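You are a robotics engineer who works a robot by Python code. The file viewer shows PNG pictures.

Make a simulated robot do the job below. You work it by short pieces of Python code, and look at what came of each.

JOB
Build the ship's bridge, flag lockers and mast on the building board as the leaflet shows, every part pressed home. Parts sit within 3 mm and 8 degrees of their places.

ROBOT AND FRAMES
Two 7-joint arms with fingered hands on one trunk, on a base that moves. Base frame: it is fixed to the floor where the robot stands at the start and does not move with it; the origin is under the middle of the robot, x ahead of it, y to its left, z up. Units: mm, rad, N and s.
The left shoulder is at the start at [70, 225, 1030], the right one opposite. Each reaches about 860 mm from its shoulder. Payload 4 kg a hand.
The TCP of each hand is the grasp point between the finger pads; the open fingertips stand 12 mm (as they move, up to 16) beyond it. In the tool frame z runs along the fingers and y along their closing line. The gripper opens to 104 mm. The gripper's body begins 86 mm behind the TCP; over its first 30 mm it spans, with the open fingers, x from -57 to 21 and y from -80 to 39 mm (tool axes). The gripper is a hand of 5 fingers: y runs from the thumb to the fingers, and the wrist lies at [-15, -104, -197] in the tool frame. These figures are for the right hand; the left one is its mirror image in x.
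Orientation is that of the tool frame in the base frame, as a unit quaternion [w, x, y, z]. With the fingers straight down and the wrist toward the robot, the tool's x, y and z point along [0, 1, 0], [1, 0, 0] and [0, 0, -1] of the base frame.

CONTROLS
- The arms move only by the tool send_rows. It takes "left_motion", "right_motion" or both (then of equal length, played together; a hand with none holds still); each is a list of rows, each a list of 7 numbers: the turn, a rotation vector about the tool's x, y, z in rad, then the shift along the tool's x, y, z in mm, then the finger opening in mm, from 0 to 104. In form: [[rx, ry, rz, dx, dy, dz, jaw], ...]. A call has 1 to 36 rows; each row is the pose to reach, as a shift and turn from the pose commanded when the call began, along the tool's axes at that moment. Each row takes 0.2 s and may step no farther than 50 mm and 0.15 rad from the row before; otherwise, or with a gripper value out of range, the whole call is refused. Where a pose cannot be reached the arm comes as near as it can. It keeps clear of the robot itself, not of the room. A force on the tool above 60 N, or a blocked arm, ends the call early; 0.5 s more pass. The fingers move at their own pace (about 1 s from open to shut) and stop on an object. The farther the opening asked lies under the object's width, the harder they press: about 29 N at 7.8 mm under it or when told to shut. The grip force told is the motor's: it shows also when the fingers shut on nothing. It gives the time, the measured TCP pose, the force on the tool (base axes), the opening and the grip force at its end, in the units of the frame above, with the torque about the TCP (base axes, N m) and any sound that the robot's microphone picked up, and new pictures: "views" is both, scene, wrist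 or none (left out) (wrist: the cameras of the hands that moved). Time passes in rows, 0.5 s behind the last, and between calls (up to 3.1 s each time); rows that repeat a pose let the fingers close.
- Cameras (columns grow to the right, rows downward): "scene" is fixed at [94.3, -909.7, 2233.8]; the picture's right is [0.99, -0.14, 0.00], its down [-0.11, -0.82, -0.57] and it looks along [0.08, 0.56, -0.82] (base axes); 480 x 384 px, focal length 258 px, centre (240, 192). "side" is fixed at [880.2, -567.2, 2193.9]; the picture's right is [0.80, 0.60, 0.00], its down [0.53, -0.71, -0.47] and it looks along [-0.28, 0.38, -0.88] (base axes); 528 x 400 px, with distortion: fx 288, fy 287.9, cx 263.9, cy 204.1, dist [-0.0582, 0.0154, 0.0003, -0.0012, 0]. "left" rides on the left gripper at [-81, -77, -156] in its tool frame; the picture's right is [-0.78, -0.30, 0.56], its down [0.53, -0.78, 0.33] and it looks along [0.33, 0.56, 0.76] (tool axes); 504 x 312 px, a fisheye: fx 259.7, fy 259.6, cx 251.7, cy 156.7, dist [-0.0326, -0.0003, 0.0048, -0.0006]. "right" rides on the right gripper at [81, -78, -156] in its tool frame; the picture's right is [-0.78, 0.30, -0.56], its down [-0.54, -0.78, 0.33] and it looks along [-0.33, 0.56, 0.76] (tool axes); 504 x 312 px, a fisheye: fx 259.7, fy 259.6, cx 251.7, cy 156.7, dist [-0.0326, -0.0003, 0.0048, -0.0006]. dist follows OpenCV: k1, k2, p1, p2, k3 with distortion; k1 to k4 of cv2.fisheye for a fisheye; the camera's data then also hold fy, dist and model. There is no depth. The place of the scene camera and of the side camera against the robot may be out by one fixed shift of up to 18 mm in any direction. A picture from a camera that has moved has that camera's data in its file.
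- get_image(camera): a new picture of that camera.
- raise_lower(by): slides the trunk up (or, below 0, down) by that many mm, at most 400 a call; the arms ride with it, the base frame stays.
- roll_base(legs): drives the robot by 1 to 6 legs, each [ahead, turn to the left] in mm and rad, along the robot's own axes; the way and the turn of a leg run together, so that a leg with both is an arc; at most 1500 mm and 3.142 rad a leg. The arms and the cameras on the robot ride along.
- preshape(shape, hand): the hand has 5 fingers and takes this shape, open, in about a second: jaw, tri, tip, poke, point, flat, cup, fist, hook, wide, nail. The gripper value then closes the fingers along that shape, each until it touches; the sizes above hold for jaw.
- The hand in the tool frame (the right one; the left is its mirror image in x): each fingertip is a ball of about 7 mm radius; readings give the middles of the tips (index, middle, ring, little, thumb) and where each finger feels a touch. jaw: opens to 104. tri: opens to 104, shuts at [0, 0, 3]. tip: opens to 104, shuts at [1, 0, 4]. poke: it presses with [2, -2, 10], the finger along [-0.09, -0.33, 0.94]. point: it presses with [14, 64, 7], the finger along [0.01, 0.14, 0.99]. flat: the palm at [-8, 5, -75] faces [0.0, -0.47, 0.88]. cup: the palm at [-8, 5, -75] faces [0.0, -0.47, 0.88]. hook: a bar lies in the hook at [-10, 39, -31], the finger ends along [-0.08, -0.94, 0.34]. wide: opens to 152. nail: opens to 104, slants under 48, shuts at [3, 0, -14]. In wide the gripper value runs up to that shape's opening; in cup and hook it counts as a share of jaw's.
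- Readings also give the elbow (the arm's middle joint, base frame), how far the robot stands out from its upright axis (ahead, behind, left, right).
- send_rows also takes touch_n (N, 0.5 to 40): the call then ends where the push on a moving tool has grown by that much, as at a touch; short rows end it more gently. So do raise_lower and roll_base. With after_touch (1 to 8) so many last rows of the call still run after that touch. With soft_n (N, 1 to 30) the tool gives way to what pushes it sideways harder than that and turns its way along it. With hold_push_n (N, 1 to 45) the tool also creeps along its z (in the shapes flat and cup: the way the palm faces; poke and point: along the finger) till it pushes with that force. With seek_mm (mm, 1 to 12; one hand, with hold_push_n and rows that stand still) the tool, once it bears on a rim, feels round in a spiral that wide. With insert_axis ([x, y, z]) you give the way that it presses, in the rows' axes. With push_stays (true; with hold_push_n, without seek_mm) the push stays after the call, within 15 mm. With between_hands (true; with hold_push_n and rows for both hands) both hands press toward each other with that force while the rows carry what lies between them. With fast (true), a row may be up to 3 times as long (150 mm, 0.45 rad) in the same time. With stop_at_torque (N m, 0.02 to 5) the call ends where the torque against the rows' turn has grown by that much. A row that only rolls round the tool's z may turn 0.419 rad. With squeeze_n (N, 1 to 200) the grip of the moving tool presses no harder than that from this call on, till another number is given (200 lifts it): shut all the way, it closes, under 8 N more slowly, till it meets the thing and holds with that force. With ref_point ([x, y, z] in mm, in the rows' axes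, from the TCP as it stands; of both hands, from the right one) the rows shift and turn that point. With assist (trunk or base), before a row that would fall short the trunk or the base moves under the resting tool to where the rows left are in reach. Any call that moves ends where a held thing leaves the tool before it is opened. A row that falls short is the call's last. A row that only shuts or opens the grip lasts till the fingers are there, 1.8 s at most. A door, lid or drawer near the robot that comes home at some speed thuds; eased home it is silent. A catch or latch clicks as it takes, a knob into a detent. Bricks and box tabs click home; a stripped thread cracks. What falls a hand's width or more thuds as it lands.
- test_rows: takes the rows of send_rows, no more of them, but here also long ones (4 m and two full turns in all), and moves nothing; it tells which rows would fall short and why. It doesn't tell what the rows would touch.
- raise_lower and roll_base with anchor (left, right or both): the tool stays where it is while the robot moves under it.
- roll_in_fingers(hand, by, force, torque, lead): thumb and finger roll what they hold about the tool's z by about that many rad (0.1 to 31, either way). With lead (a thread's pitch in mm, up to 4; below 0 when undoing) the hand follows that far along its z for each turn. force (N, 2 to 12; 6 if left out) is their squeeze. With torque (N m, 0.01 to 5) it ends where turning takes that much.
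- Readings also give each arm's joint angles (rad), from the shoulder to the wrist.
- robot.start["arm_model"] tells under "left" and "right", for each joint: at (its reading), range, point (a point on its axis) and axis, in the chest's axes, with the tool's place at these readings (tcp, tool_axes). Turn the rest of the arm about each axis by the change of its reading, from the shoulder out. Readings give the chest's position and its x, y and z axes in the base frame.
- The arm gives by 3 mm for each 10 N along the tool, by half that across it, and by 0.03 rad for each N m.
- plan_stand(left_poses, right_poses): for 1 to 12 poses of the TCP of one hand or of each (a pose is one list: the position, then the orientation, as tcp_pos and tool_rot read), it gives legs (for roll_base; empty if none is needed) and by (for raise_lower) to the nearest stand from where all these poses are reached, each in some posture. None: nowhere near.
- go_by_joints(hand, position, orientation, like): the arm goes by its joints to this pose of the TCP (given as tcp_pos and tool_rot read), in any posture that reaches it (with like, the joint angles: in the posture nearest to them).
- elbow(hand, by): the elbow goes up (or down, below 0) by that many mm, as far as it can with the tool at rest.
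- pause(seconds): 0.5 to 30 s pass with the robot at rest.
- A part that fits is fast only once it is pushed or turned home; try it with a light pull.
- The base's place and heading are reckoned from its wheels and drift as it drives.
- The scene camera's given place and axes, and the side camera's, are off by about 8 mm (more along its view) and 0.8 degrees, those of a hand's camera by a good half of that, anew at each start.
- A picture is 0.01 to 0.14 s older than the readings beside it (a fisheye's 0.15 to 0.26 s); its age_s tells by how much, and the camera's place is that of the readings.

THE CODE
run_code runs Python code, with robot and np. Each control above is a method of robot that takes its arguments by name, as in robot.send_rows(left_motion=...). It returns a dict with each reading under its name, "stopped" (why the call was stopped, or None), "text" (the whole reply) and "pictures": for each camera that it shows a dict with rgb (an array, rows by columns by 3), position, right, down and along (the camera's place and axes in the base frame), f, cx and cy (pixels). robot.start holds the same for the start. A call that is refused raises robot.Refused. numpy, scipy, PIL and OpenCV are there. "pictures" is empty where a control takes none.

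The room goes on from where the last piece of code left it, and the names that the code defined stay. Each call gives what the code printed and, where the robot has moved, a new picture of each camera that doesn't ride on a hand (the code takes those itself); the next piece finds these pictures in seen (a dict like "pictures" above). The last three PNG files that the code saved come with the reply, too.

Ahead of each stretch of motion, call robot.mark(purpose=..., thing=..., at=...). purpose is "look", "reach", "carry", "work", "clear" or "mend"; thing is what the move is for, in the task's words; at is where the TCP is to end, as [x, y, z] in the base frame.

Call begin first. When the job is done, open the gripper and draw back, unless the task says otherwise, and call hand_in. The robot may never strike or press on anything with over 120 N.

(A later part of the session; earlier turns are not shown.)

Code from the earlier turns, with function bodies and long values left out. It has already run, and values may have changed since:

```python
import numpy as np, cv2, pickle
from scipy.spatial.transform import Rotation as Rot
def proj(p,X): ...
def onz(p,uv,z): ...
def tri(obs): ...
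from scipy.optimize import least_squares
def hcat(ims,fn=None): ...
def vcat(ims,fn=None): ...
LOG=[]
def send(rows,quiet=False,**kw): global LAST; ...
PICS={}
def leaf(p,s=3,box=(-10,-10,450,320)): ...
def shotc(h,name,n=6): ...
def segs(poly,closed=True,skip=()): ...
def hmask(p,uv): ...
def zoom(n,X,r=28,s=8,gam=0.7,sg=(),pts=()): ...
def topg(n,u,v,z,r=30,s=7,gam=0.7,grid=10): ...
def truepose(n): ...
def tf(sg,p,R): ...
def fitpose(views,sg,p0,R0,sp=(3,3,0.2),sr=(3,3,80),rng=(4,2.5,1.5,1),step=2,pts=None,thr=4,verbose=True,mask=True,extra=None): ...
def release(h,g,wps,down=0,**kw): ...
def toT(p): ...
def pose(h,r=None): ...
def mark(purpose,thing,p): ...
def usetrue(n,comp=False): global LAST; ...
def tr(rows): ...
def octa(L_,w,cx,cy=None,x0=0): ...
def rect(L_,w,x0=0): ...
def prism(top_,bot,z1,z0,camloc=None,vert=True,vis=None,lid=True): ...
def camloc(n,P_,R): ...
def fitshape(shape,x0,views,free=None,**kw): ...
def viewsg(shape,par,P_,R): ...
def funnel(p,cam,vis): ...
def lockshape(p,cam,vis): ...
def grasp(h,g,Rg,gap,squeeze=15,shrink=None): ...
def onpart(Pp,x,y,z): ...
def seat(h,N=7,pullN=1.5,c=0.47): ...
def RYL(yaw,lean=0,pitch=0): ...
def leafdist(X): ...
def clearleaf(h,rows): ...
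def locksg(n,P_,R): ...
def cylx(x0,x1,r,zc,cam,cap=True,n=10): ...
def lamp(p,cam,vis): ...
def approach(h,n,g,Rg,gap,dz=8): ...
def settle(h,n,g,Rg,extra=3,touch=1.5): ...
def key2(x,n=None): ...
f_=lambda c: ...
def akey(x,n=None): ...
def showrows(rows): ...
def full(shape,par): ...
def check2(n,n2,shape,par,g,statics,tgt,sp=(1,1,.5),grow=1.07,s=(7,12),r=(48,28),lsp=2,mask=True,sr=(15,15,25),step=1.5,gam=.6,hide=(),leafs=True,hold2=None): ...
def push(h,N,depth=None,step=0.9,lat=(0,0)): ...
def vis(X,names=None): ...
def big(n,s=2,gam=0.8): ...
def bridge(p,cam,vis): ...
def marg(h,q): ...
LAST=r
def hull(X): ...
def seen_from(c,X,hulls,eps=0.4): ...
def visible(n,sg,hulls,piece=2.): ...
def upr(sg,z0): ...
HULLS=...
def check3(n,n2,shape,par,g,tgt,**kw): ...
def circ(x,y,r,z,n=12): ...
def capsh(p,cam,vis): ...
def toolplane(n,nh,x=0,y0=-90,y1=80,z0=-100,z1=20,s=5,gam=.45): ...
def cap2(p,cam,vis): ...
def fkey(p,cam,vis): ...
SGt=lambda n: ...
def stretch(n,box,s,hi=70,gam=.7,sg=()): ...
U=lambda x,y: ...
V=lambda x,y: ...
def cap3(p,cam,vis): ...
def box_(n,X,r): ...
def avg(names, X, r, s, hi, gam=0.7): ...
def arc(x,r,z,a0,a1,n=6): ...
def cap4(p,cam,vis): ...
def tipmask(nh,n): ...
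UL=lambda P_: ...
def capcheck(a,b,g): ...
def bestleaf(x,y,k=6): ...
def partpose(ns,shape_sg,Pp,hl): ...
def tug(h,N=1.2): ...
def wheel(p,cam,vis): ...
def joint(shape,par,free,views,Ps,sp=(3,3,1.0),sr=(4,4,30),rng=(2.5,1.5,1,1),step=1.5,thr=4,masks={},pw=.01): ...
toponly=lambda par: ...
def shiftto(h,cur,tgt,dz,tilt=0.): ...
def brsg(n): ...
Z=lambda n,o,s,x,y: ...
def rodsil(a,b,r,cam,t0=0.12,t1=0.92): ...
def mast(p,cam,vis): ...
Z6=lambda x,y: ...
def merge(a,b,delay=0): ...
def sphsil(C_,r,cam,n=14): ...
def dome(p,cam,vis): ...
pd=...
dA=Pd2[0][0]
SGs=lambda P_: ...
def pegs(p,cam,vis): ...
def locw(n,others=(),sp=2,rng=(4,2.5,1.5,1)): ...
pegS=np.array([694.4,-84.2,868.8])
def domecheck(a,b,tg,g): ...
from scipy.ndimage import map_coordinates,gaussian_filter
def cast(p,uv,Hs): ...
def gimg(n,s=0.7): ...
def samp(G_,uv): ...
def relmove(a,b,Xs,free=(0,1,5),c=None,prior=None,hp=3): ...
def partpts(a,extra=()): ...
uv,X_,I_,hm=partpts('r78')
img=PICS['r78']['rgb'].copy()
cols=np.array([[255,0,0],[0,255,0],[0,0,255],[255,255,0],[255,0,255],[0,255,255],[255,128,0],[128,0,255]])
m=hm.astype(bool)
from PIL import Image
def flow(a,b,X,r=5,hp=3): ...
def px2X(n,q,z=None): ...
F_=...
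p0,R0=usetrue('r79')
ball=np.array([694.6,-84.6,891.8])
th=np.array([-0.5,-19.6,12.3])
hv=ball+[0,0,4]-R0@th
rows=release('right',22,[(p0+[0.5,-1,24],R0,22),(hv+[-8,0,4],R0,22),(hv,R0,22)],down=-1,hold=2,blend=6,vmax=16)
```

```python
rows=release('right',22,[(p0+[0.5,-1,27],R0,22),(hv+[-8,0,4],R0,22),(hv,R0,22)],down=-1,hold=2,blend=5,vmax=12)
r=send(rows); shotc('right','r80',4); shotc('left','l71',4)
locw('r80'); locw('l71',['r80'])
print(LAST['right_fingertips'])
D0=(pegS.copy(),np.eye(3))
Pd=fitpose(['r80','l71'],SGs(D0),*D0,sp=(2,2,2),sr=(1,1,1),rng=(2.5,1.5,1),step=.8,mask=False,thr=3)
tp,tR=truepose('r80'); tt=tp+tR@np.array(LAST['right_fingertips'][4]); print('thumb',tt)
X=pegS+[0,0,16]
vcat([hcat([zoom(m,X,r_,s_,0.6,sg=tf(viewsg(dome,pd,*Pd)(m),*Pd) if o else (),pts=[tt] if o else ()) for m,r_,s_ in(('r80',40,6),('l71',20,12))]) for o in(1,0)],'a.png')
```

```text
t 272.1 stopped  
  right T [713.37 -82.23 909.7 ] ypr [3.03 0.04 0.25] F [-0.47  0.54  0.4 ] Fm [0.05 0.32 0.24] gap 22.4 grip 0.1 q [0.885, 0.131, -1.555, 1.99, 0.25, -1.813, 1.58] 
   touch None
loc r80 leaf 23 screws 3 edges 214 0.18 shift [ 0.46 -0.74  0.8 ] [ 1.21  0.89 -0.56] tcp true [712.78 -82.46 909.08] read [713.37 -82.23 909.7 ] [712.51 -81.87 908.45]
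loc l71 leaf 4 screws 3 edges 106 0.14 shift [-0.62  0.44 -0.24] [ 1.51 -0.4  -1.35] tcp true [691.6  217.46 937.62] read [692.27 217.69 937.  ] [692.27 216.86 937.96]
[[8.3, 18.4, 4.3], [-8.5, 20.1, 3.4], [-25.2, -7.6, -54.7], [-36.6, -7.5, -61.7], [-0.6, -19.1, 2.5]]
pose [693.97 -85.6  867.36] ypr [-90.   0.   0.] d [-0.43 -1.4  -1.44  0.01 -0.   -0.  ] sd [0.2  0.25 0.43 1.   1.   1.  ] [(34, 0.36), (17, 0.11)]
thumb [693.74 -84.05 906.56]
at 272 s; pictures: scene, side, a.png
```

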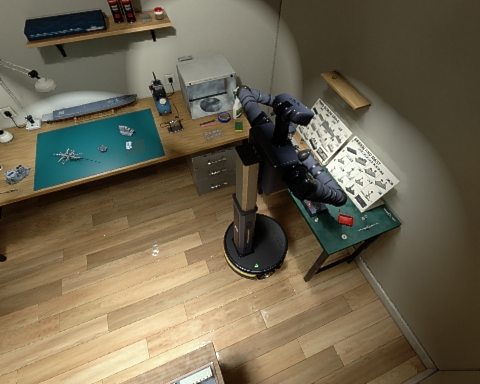

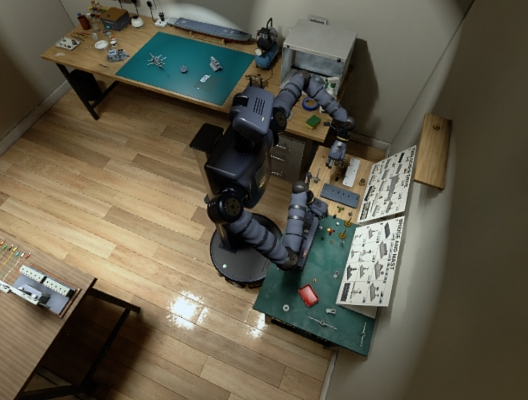

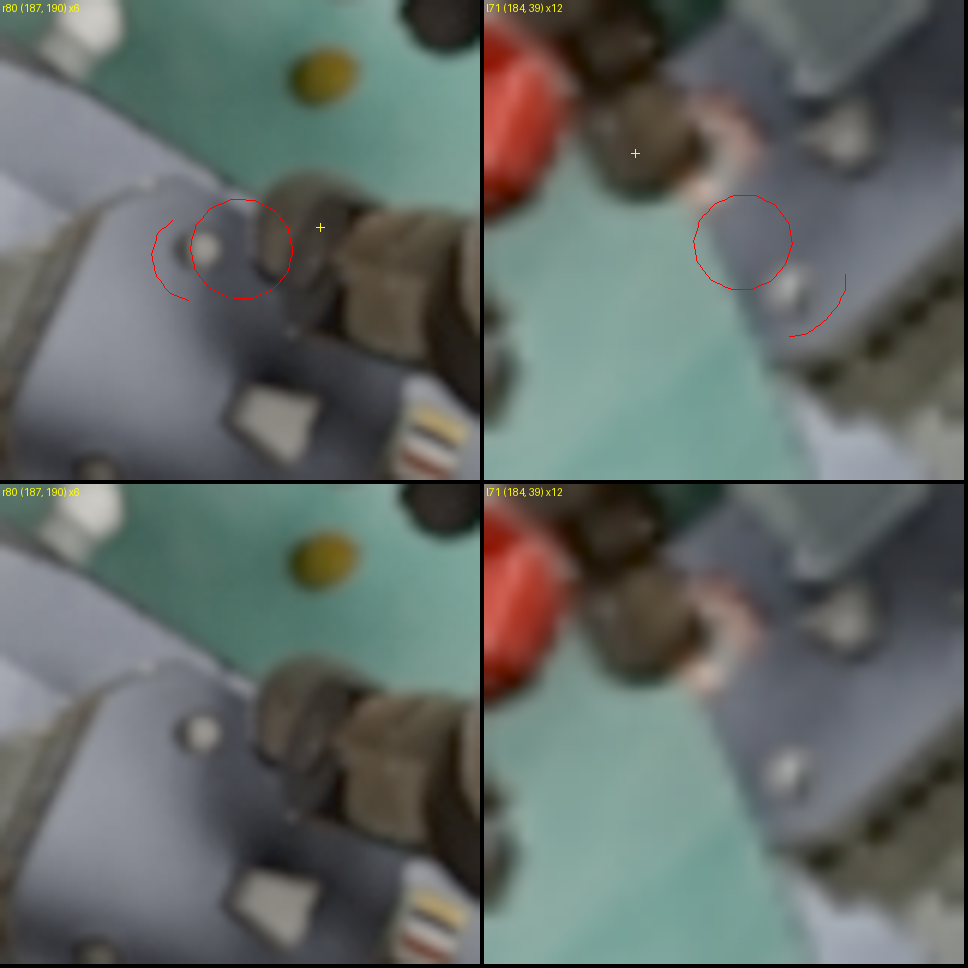

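```python
print(LOG[-1][-400:])
big('r80',3).save('a.png')
big('l71',3).save('b.png')
```

```text
131, -1.555, 1.99, 0.25, -1.813, 1.58]
right_elbow: [739.4, -221.8, 1058.7]
right joints allow a turn about the tool's z of: [1.222, -4.538]
trunk travel left (down, up): [-763.0, 177.0]
robot x, y, heading: [362.6, -62.7, 0.262]
stands out: [437.0, 270.0, 615.0, 309.0]
chest position: [362.6, -62.6, 1267.3]
chest axes: [[0.9674, 0.2532, -0.0002], [-0.2532, 0.9674, -0.0002], [0.0001, 0.0003, 1.0]]
at 272 s; pictures: a.png, b.png
```

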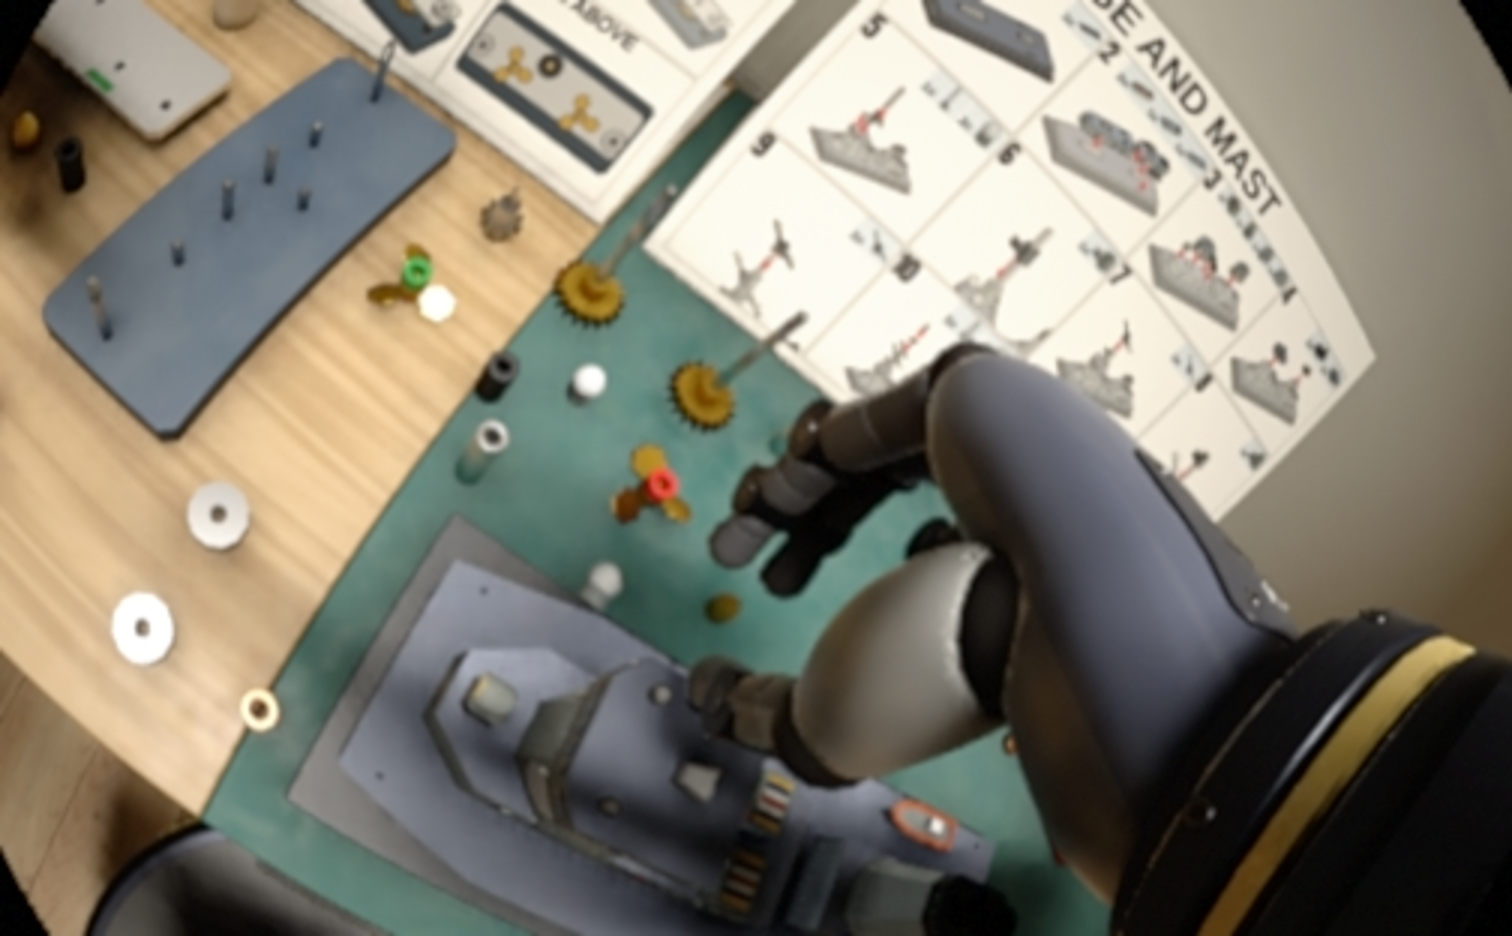

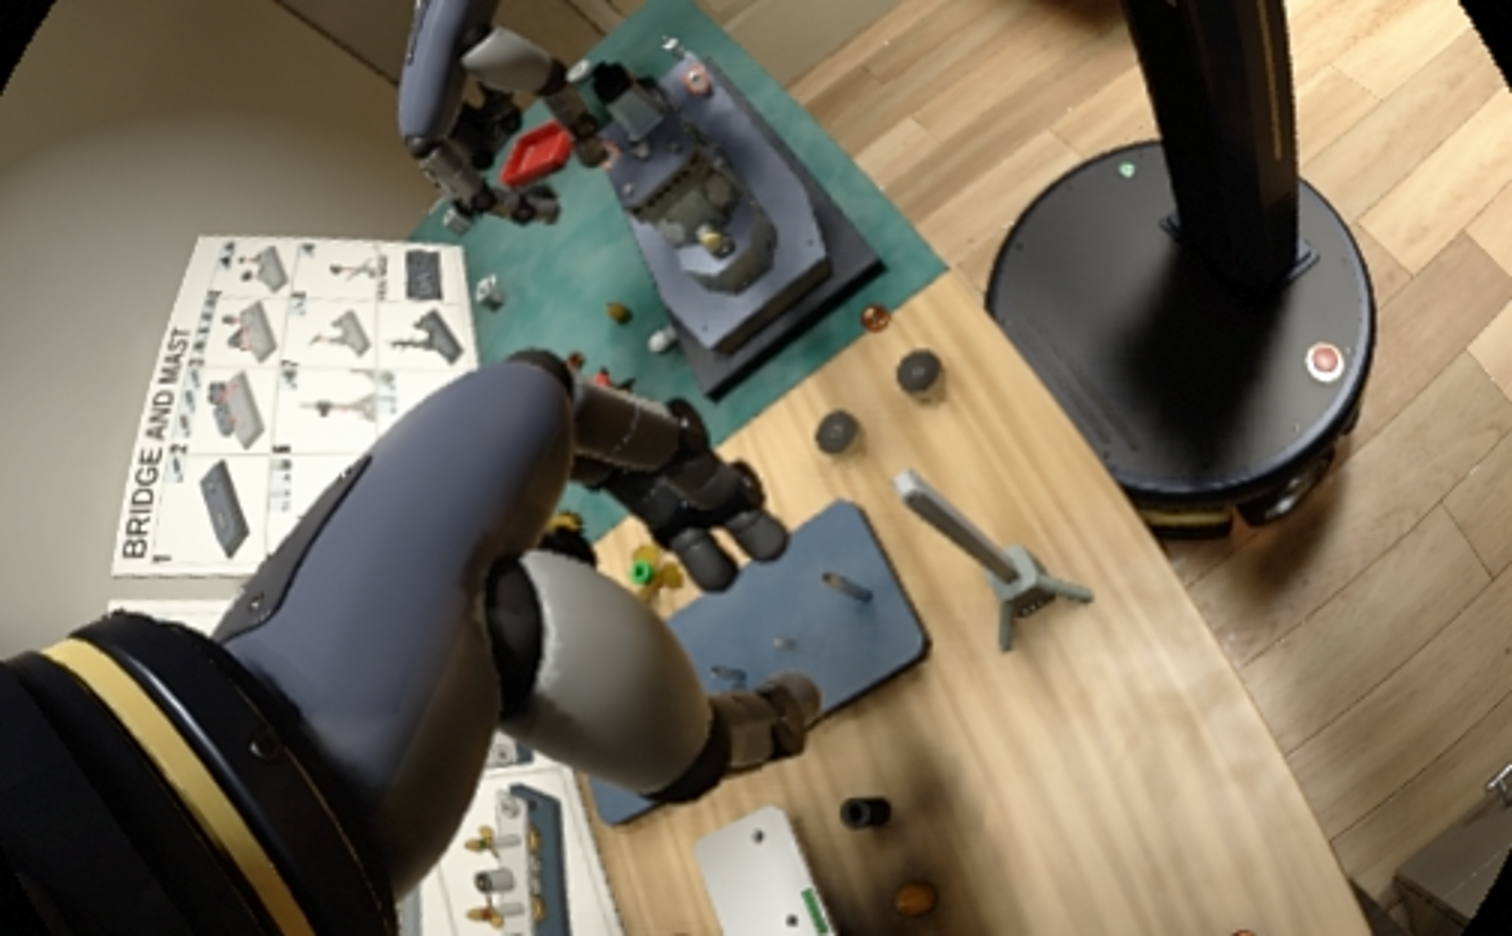

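```python
shotc('right','r81',8); shotc('left','l72',8)
locw('r81'); locw('l72',['r81'])
X=onz(PICS['r81'],(201,193),766); print(X)
vcat([hcat([zoom(m,X,r_,s_,0.7) for m,r_,s_ in((a_,30,11),(b_,24,14))]) for a_,b_ in(('r80','l71'),('r81','l72'))],'a.png')
```

```text
loc r81 leaf 23 screws 3 edges 217 0.19 shift [ 0.29 -0.92  0.69] [ 1.04  0.54 -0.57] tcp true [712.65 -82.61 909.02] read [713.37 -82.23 909.7 ] [712.49 -81.81 908.45]
loc l72 leaf 4 screws 3 edges 108 0.15 shift [-0.68  0.48 -0.3 ] [ 1.32 -0.41 -1.29] tcp true [691.54 217.48 937.58] read [692.27 217.69 937.  ] [692.27 216.86 937.96]
[760.43 -80.61 766.  ]
at 272 s; pictures: a.png
```

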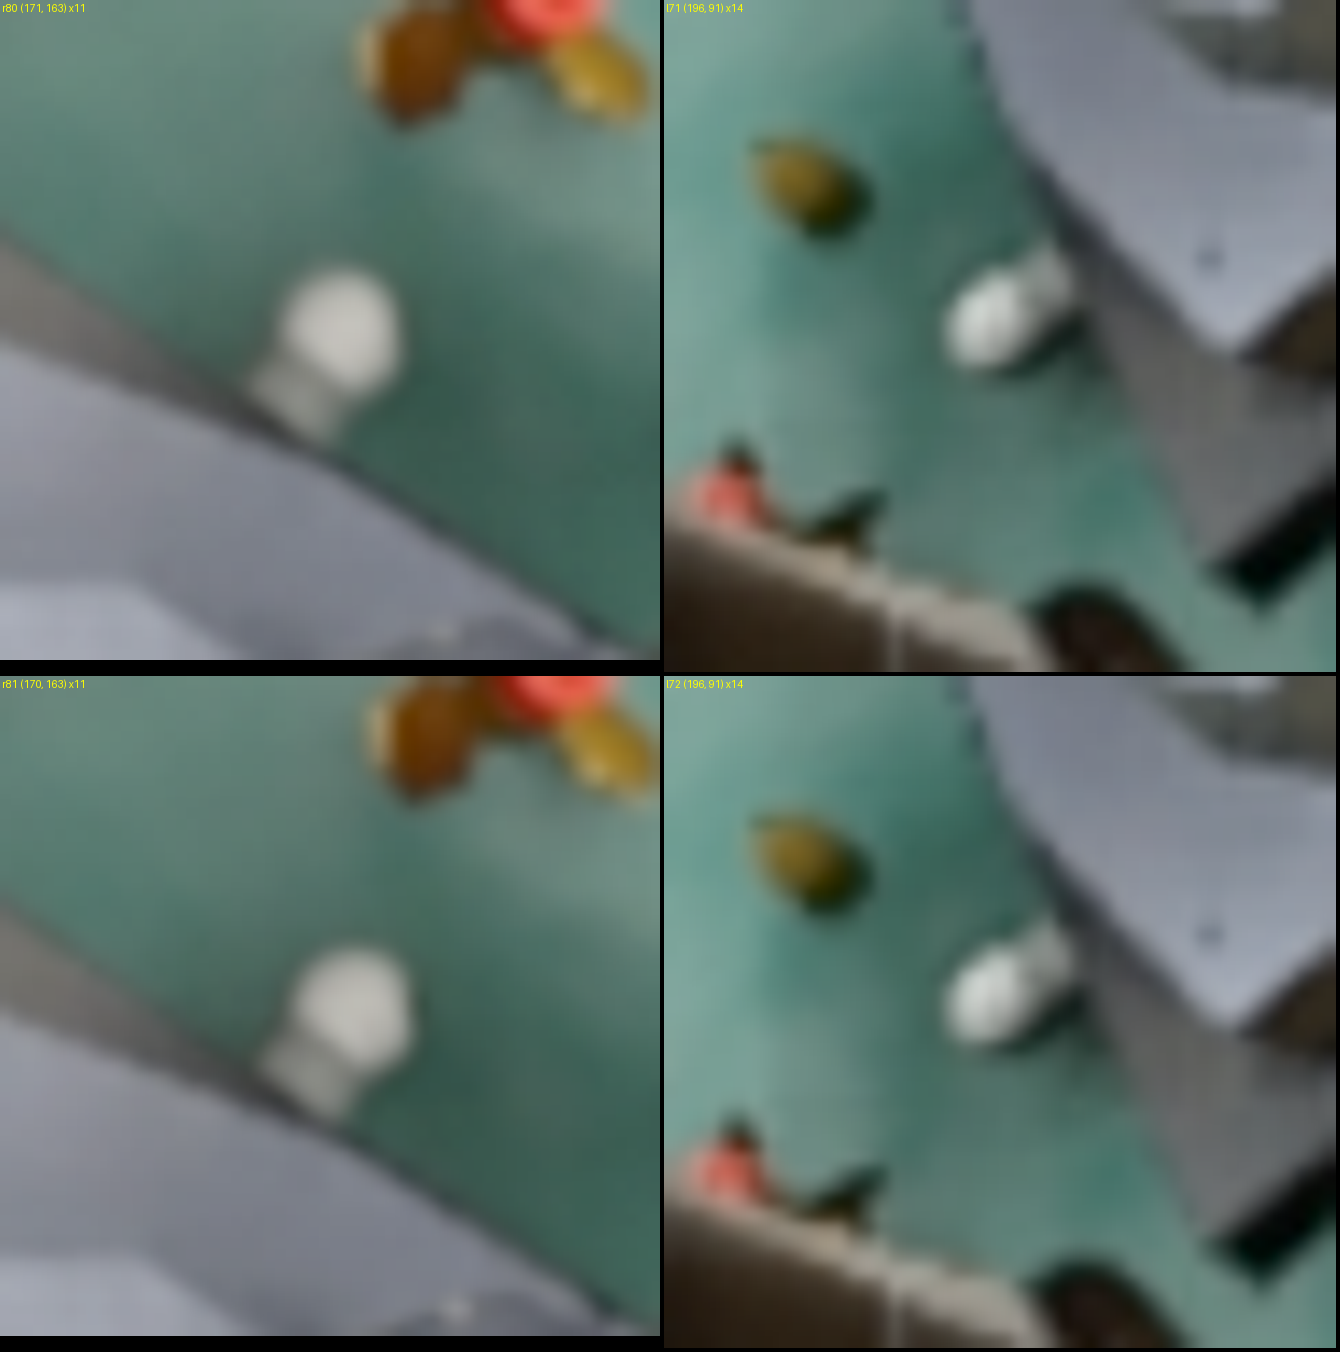

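```python
def Zp(o,s,x,y): return (o[0]+x/s-.5,o[1]+y/s-.5)
T2=lambda a,b:tri([(PICS['r81'],a),(PICS['l72'],b)])
print('ball',T2(Zp((170,163),11,352,1010-676),Zp((196,91),14,992-664,998-676)))
print('cone',T2((722/3-.5,607/3-.5),Zp((196,91),14,812-664,860-676)))
print('prop hub',T2((662/3-.5,484/3-.5),Zp((196,91),14,728-664,1172-676)))
print('board corner',T2((457/3-.5,514/3-.5),Zp((196,91),14,1212-664,1243-676)))
print('deck corner',T2((457/3-.5,561/3-.5),Zp((196,91),14,1232-664,1030-676)))
hcat([topg('r81',770,-85,766,60,6),topg('l72',770,-85,766,60,6)],'a.png')
print(vis(np.array([812,-82,775.])))
```

```text
ball (array([758.28, -79.21, 773.75]), [array([ 0.2, -0.3]), array([ 0.3, -0.2])])
cone (array([ 777.95, -133.39,  773.65]), [array([-0., -0.]), array([ 0.1, -0. ])])
prop hub (array([805.55, -78.77, 783.66]), [array([-0.6,  0.9]), array([-0.6,  0.2])])
board corner (array([743.02, -10.9 , 776.5 ]), [array([-0.2,  0.4]), array([-0.2,  0.1])])
deck corner (array([720.93, -19.85, 794.62]), [array([-0.1,  0.1]), array([ 0., -0.])])
[('l22', 222, [685, -35, 952]), ('l21', 266, [688, -34, 1006]), ('l48', 284, [754, -162, 1042]), ('l48b', 284, [754, -162, 1042]), ('r7', 297, [597, -31, 973]), ('r8', 297, [597, -31, 974]), ('r6', 299, [597, -31, 977]), ('r5', 306, [598, -30, 987]), ('l49', 313, [696, -161, 1055]), ('l49b', 313, [696, -161, 1055]), ('l14', 315, [733, 11, 1066]), ('l15', 318, [730, 11, 1068]), ('l16', 318, [730, 11, 1068]), ('l17', 318, [730, 11, 1068]), ('l64', 325, [598, -211, 984]), ('r10', 339, [758, -377, 934]), ('r12', 339, [754, -376, 935]), ('l60', 339, [596, -18, 1029]), ('l62', 340, [595, -19, 1030]), ('r11', 341, [754, -377, 938]), ('l42', 341, [595, -177, 1021]), ('l12', 342, [661, 11, 1068]), ('l59', 342, [595, -18, 1032]), ('l11', 343, [660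, 12, 1068]), ('l13', 343, [660, 11, 1069]), ('l61', 345, [595, -17, 1037]), ('r78', 346, [608, -4, 1044]), ('r79', 346, [608, -4, 1044]), ('l58', 351, [594, -19, 1043]), ('r77', 352, [607, -3, 1050]), ('r76', 355, [612, -6, 1059]), ('r80', 357, [630, -4, 1072]), ('r81', 357, [630, -4, 1072]), ('r9', 359, [750, -374, 976]), ('l7', 373, [676, 111, 1065]), ('l8', 373, [677, 110, 1065]), ('l9', 373, [675, 109, 1065]), ('l10', 373, [677, 112, 1065]), ('l23', 377, [676, 108, 1071]), ('l24', 377, [676, 110, 1070]), ('l25', 377, [675, 109, 1070]), ('r70', 464, [660, -350, 1123]), ('r69', 465, [659, -350, 1123]), ('r64', 466, [660, -351, 1125]), ('r65', 466, [660, -351, 1125]), ('r67', 466, [660, -351, 1125]), ('r68', 466, [660, -351, 1125]), ('r66', 467, [660, -352, 1125]), ('r1', 486, [698, -265, 1212]), ('l0', 511, [514, 13, 1180]), ('l1', 560, [761, -19, 1329]), ('r23', 561, [696, -607, 938]), ('r54', 568, [651, -499, 1126]), ('r56', 568, [648, -498, 1127]), ('r56b', 568, [648, -498, 1127]), ('r57', 568, [648, -498, 1127]), ('r58', 568, [648, -498, 1127]), ('r59', 568, [648, -498, 1127]), ('r60', 568, [649, -498, 1127]), ('r61', 568, [649, -498, 1127]), ('r62', 568, [649, -498, 1127]), ('r63', 568, [650, -499, 1127]), ('r55', 569, [649, -498, 1128]), ('r55b', 569, [649, -498, 1128]), ('r22', 574, [694, -604, 983])]
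at 272 s; pictures: a.png
```

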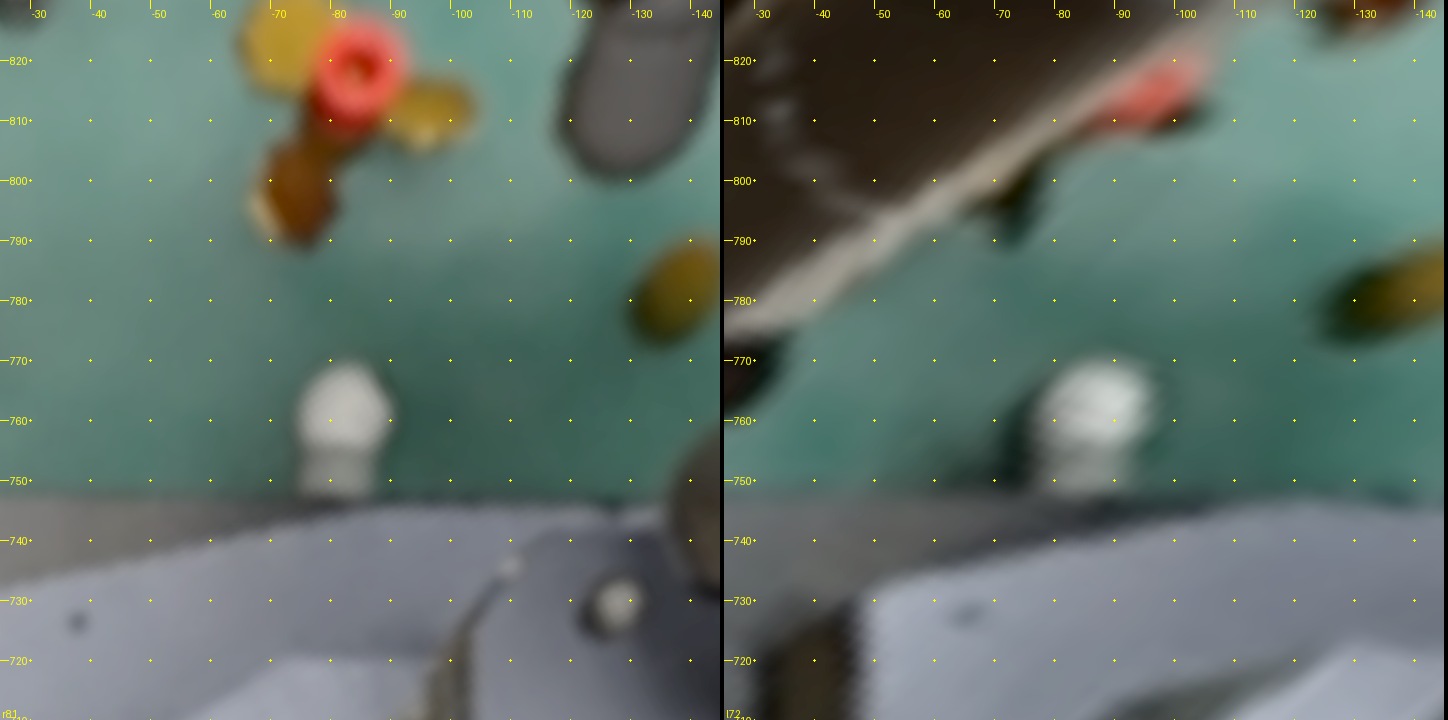

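```python
r=robot.pause(seconds=1.0); print([l for l in r['text'].split('\n') if l.startswith(('time','heard'))])
LAST.update(r)
shotc('right','r82',8); shotc('left','l73',8)
locw('r82'); locw('l73',['r82'])
hcat([topg('r82',770,-85,766,60,6),topg('l73',770,-85,766,60,6)],'a.png')
big('r82',2).save('b.png')
```

```text
['time: 273.5']
loc r82 leaf 23 screws 3 edges 217 0.18 shift [ 0.23 -0.95  0.53] [ 0.9   0.37 -0.61] tcp true [712.61 -82.67 908.78] read [713.25 -82.3  909.6 ] [712.49 -81.81 908.34]
loc l73 leaf 4 screws 3 edges 108 0.13 shift [-0.72  0.46  0.17] [ 2.39 -0.3  -1.34] tcp true [691.56 217.5  937.96] read [692.27 217.69 937.  ] [692.34 216.74 937.96]
at 273 s; pictures: scene, side, a.png, b.png
```

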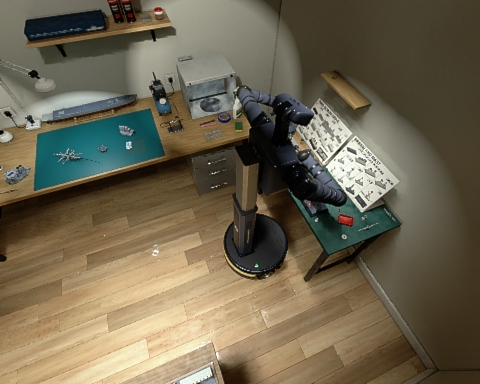

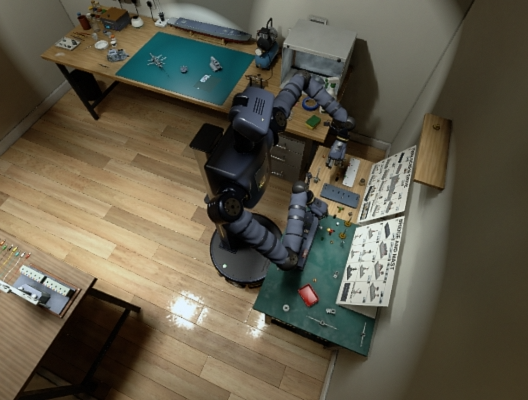

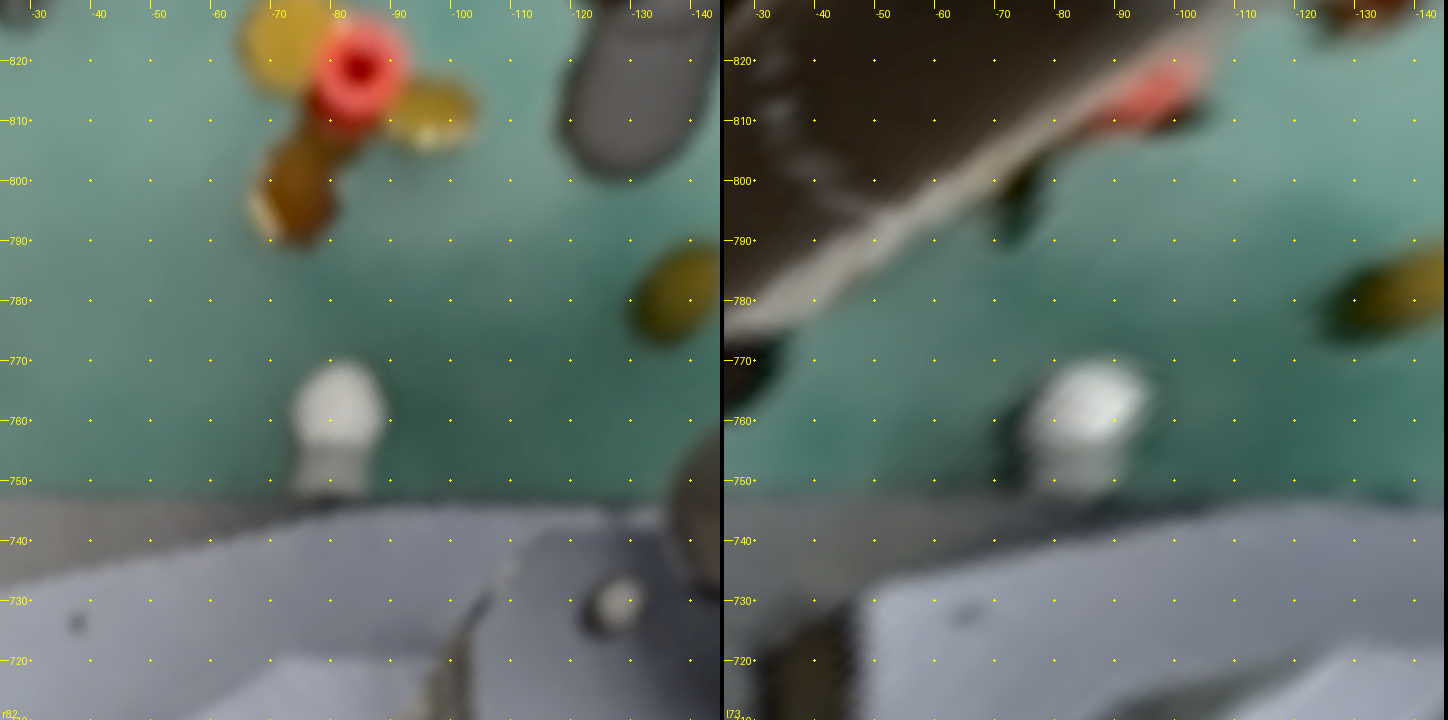

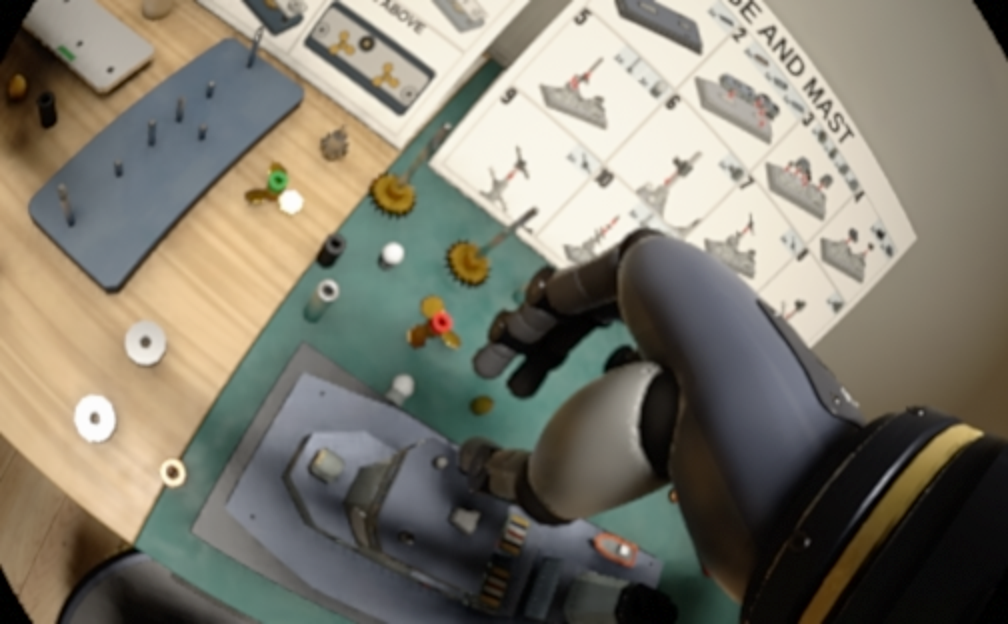

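```python
def dome2(p,cam,vis):
    zc,rs,r0,r1,h1=p
    c=vis if vis is not None else (np.array([100,100,200.]) if cam is None else cam)
    e=np.cross([0,0,1.],c); e/=np.linalg.norm(e); sg=list(sphsil(np.array([0,0,zc]),rs,c))
    for s in(-1,1): sg.append((s*r0*e,s*r1*e+[0,0,h1]))
    sg+=list(segs(circ(0,0,r0,0,12)))
    return sg,c
pd2=np.array([15.7,7,6.2,5.6,10.])
def axisR(a):
    a=np.array(a,float); a/=np.linalg.norm(a); v=np.cross([0,0,1.],a); s=np.linalg.norm(v)
    return Rot.from_rotvec(v/max(s,1e-9)*np.arctan2(s,a[2])).as_matrix()
q=proj(PICS['r82'],np.array([762.3,-81.5,766.])); ims=[]
for z in (766.5,770,773):
    c=onz(PICS['r82'],q,z); Ra=axisR([1,-.05,0.05]); Pp=(c-Ra@[0,0,15.7],Ra); print(c,Pp[0])
    ims.append(hcat([zoom(m,c-[5,0,0],r_,s_,0.6,sg=tf(viewsg(dome2,pd2,*Pp)(m),*Pp)) for m,r_,s_ in(('r82',16,12),('l73',12,16))]))
ims.append(hcat([zoom(m,c-[5,0,0],r_,s_,0.6) for m,r_,s_ in(('r82',16,12),('l73',12,16))]))
vcat([hcat(ims[:2]),hcat(ims[2:])],'a.png')
print(vis(np.array([790,-27,770.]))[:14])
```

```text
[762.02 -81.3  766.5 ] [746.36 -80.52 765.72]
[760.5  -80.41 770.  ] [744.84 -79.63 769.22]
[759.2  -79.65 773.  ] [743.54 -78.86 772.22]
[('r73', 199, [712, 57, 934]), ('l22', 209, [685, -35, 952]), ('r71', 233, [711, 54, 974]), ('l21', 257, [688, -34, 1006]), ('r7', 280, [597, -31, 973]), ('r8', 281, [597, -31, 974]), ('r6', 282, [597, -31, 977]), ('r5', 290, [598, -30, 987]), ('r40', 298, [600, 35, 992]), ('r39', 302, [599, 35, 996]), ('l14', 304, [733, 11, 1066]), ('r37', 305, [601, 36, 1001]), ('r38', 305, [601, 36, 1001]), ('l15', 306, [730, 11, 1068])]
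at 273 s; pictures: a.png
```

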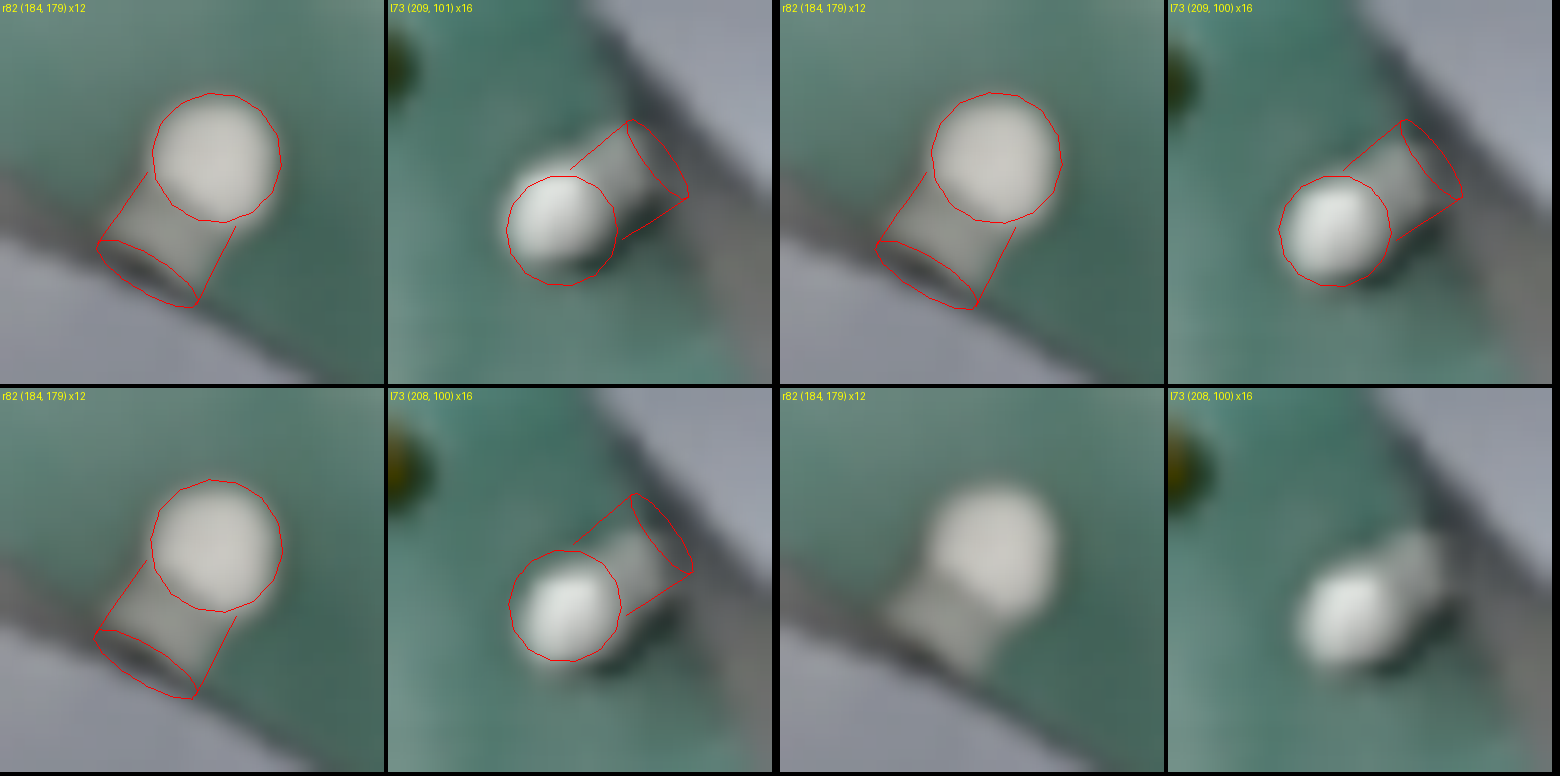

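```python
print(dA)
XB=np.array([789.6,-27.9,770.]); XA=np.array([830.9,-30.9,770.])
vcat([hcat([zoom('r73',XB,20,9,0.7),zoom('l22',XB,20,9,0.7),zoom('r7',XB,15,12,0.7),zoom('r40',XB,15,12,0.7)]),hcat([zoom('r73',XA,20,9,0.7),zoom('l22',XA,20,9,0.7),zoom('r7',XA,15,12,0.7),zoom('r74',XA,20,9,0.7)])],'a.png')
im=leaf(PICS['l2'],4,(-10,-10,450,320)); print(type(im))
(im if hasattr(im,'save') else Image.fromarray(im)).save('b.png')
```

```text
[830.94 -30.92 759.56]
<class 'numpy.ndarray'>
at 273 s; pictures: a.png, b.png
```

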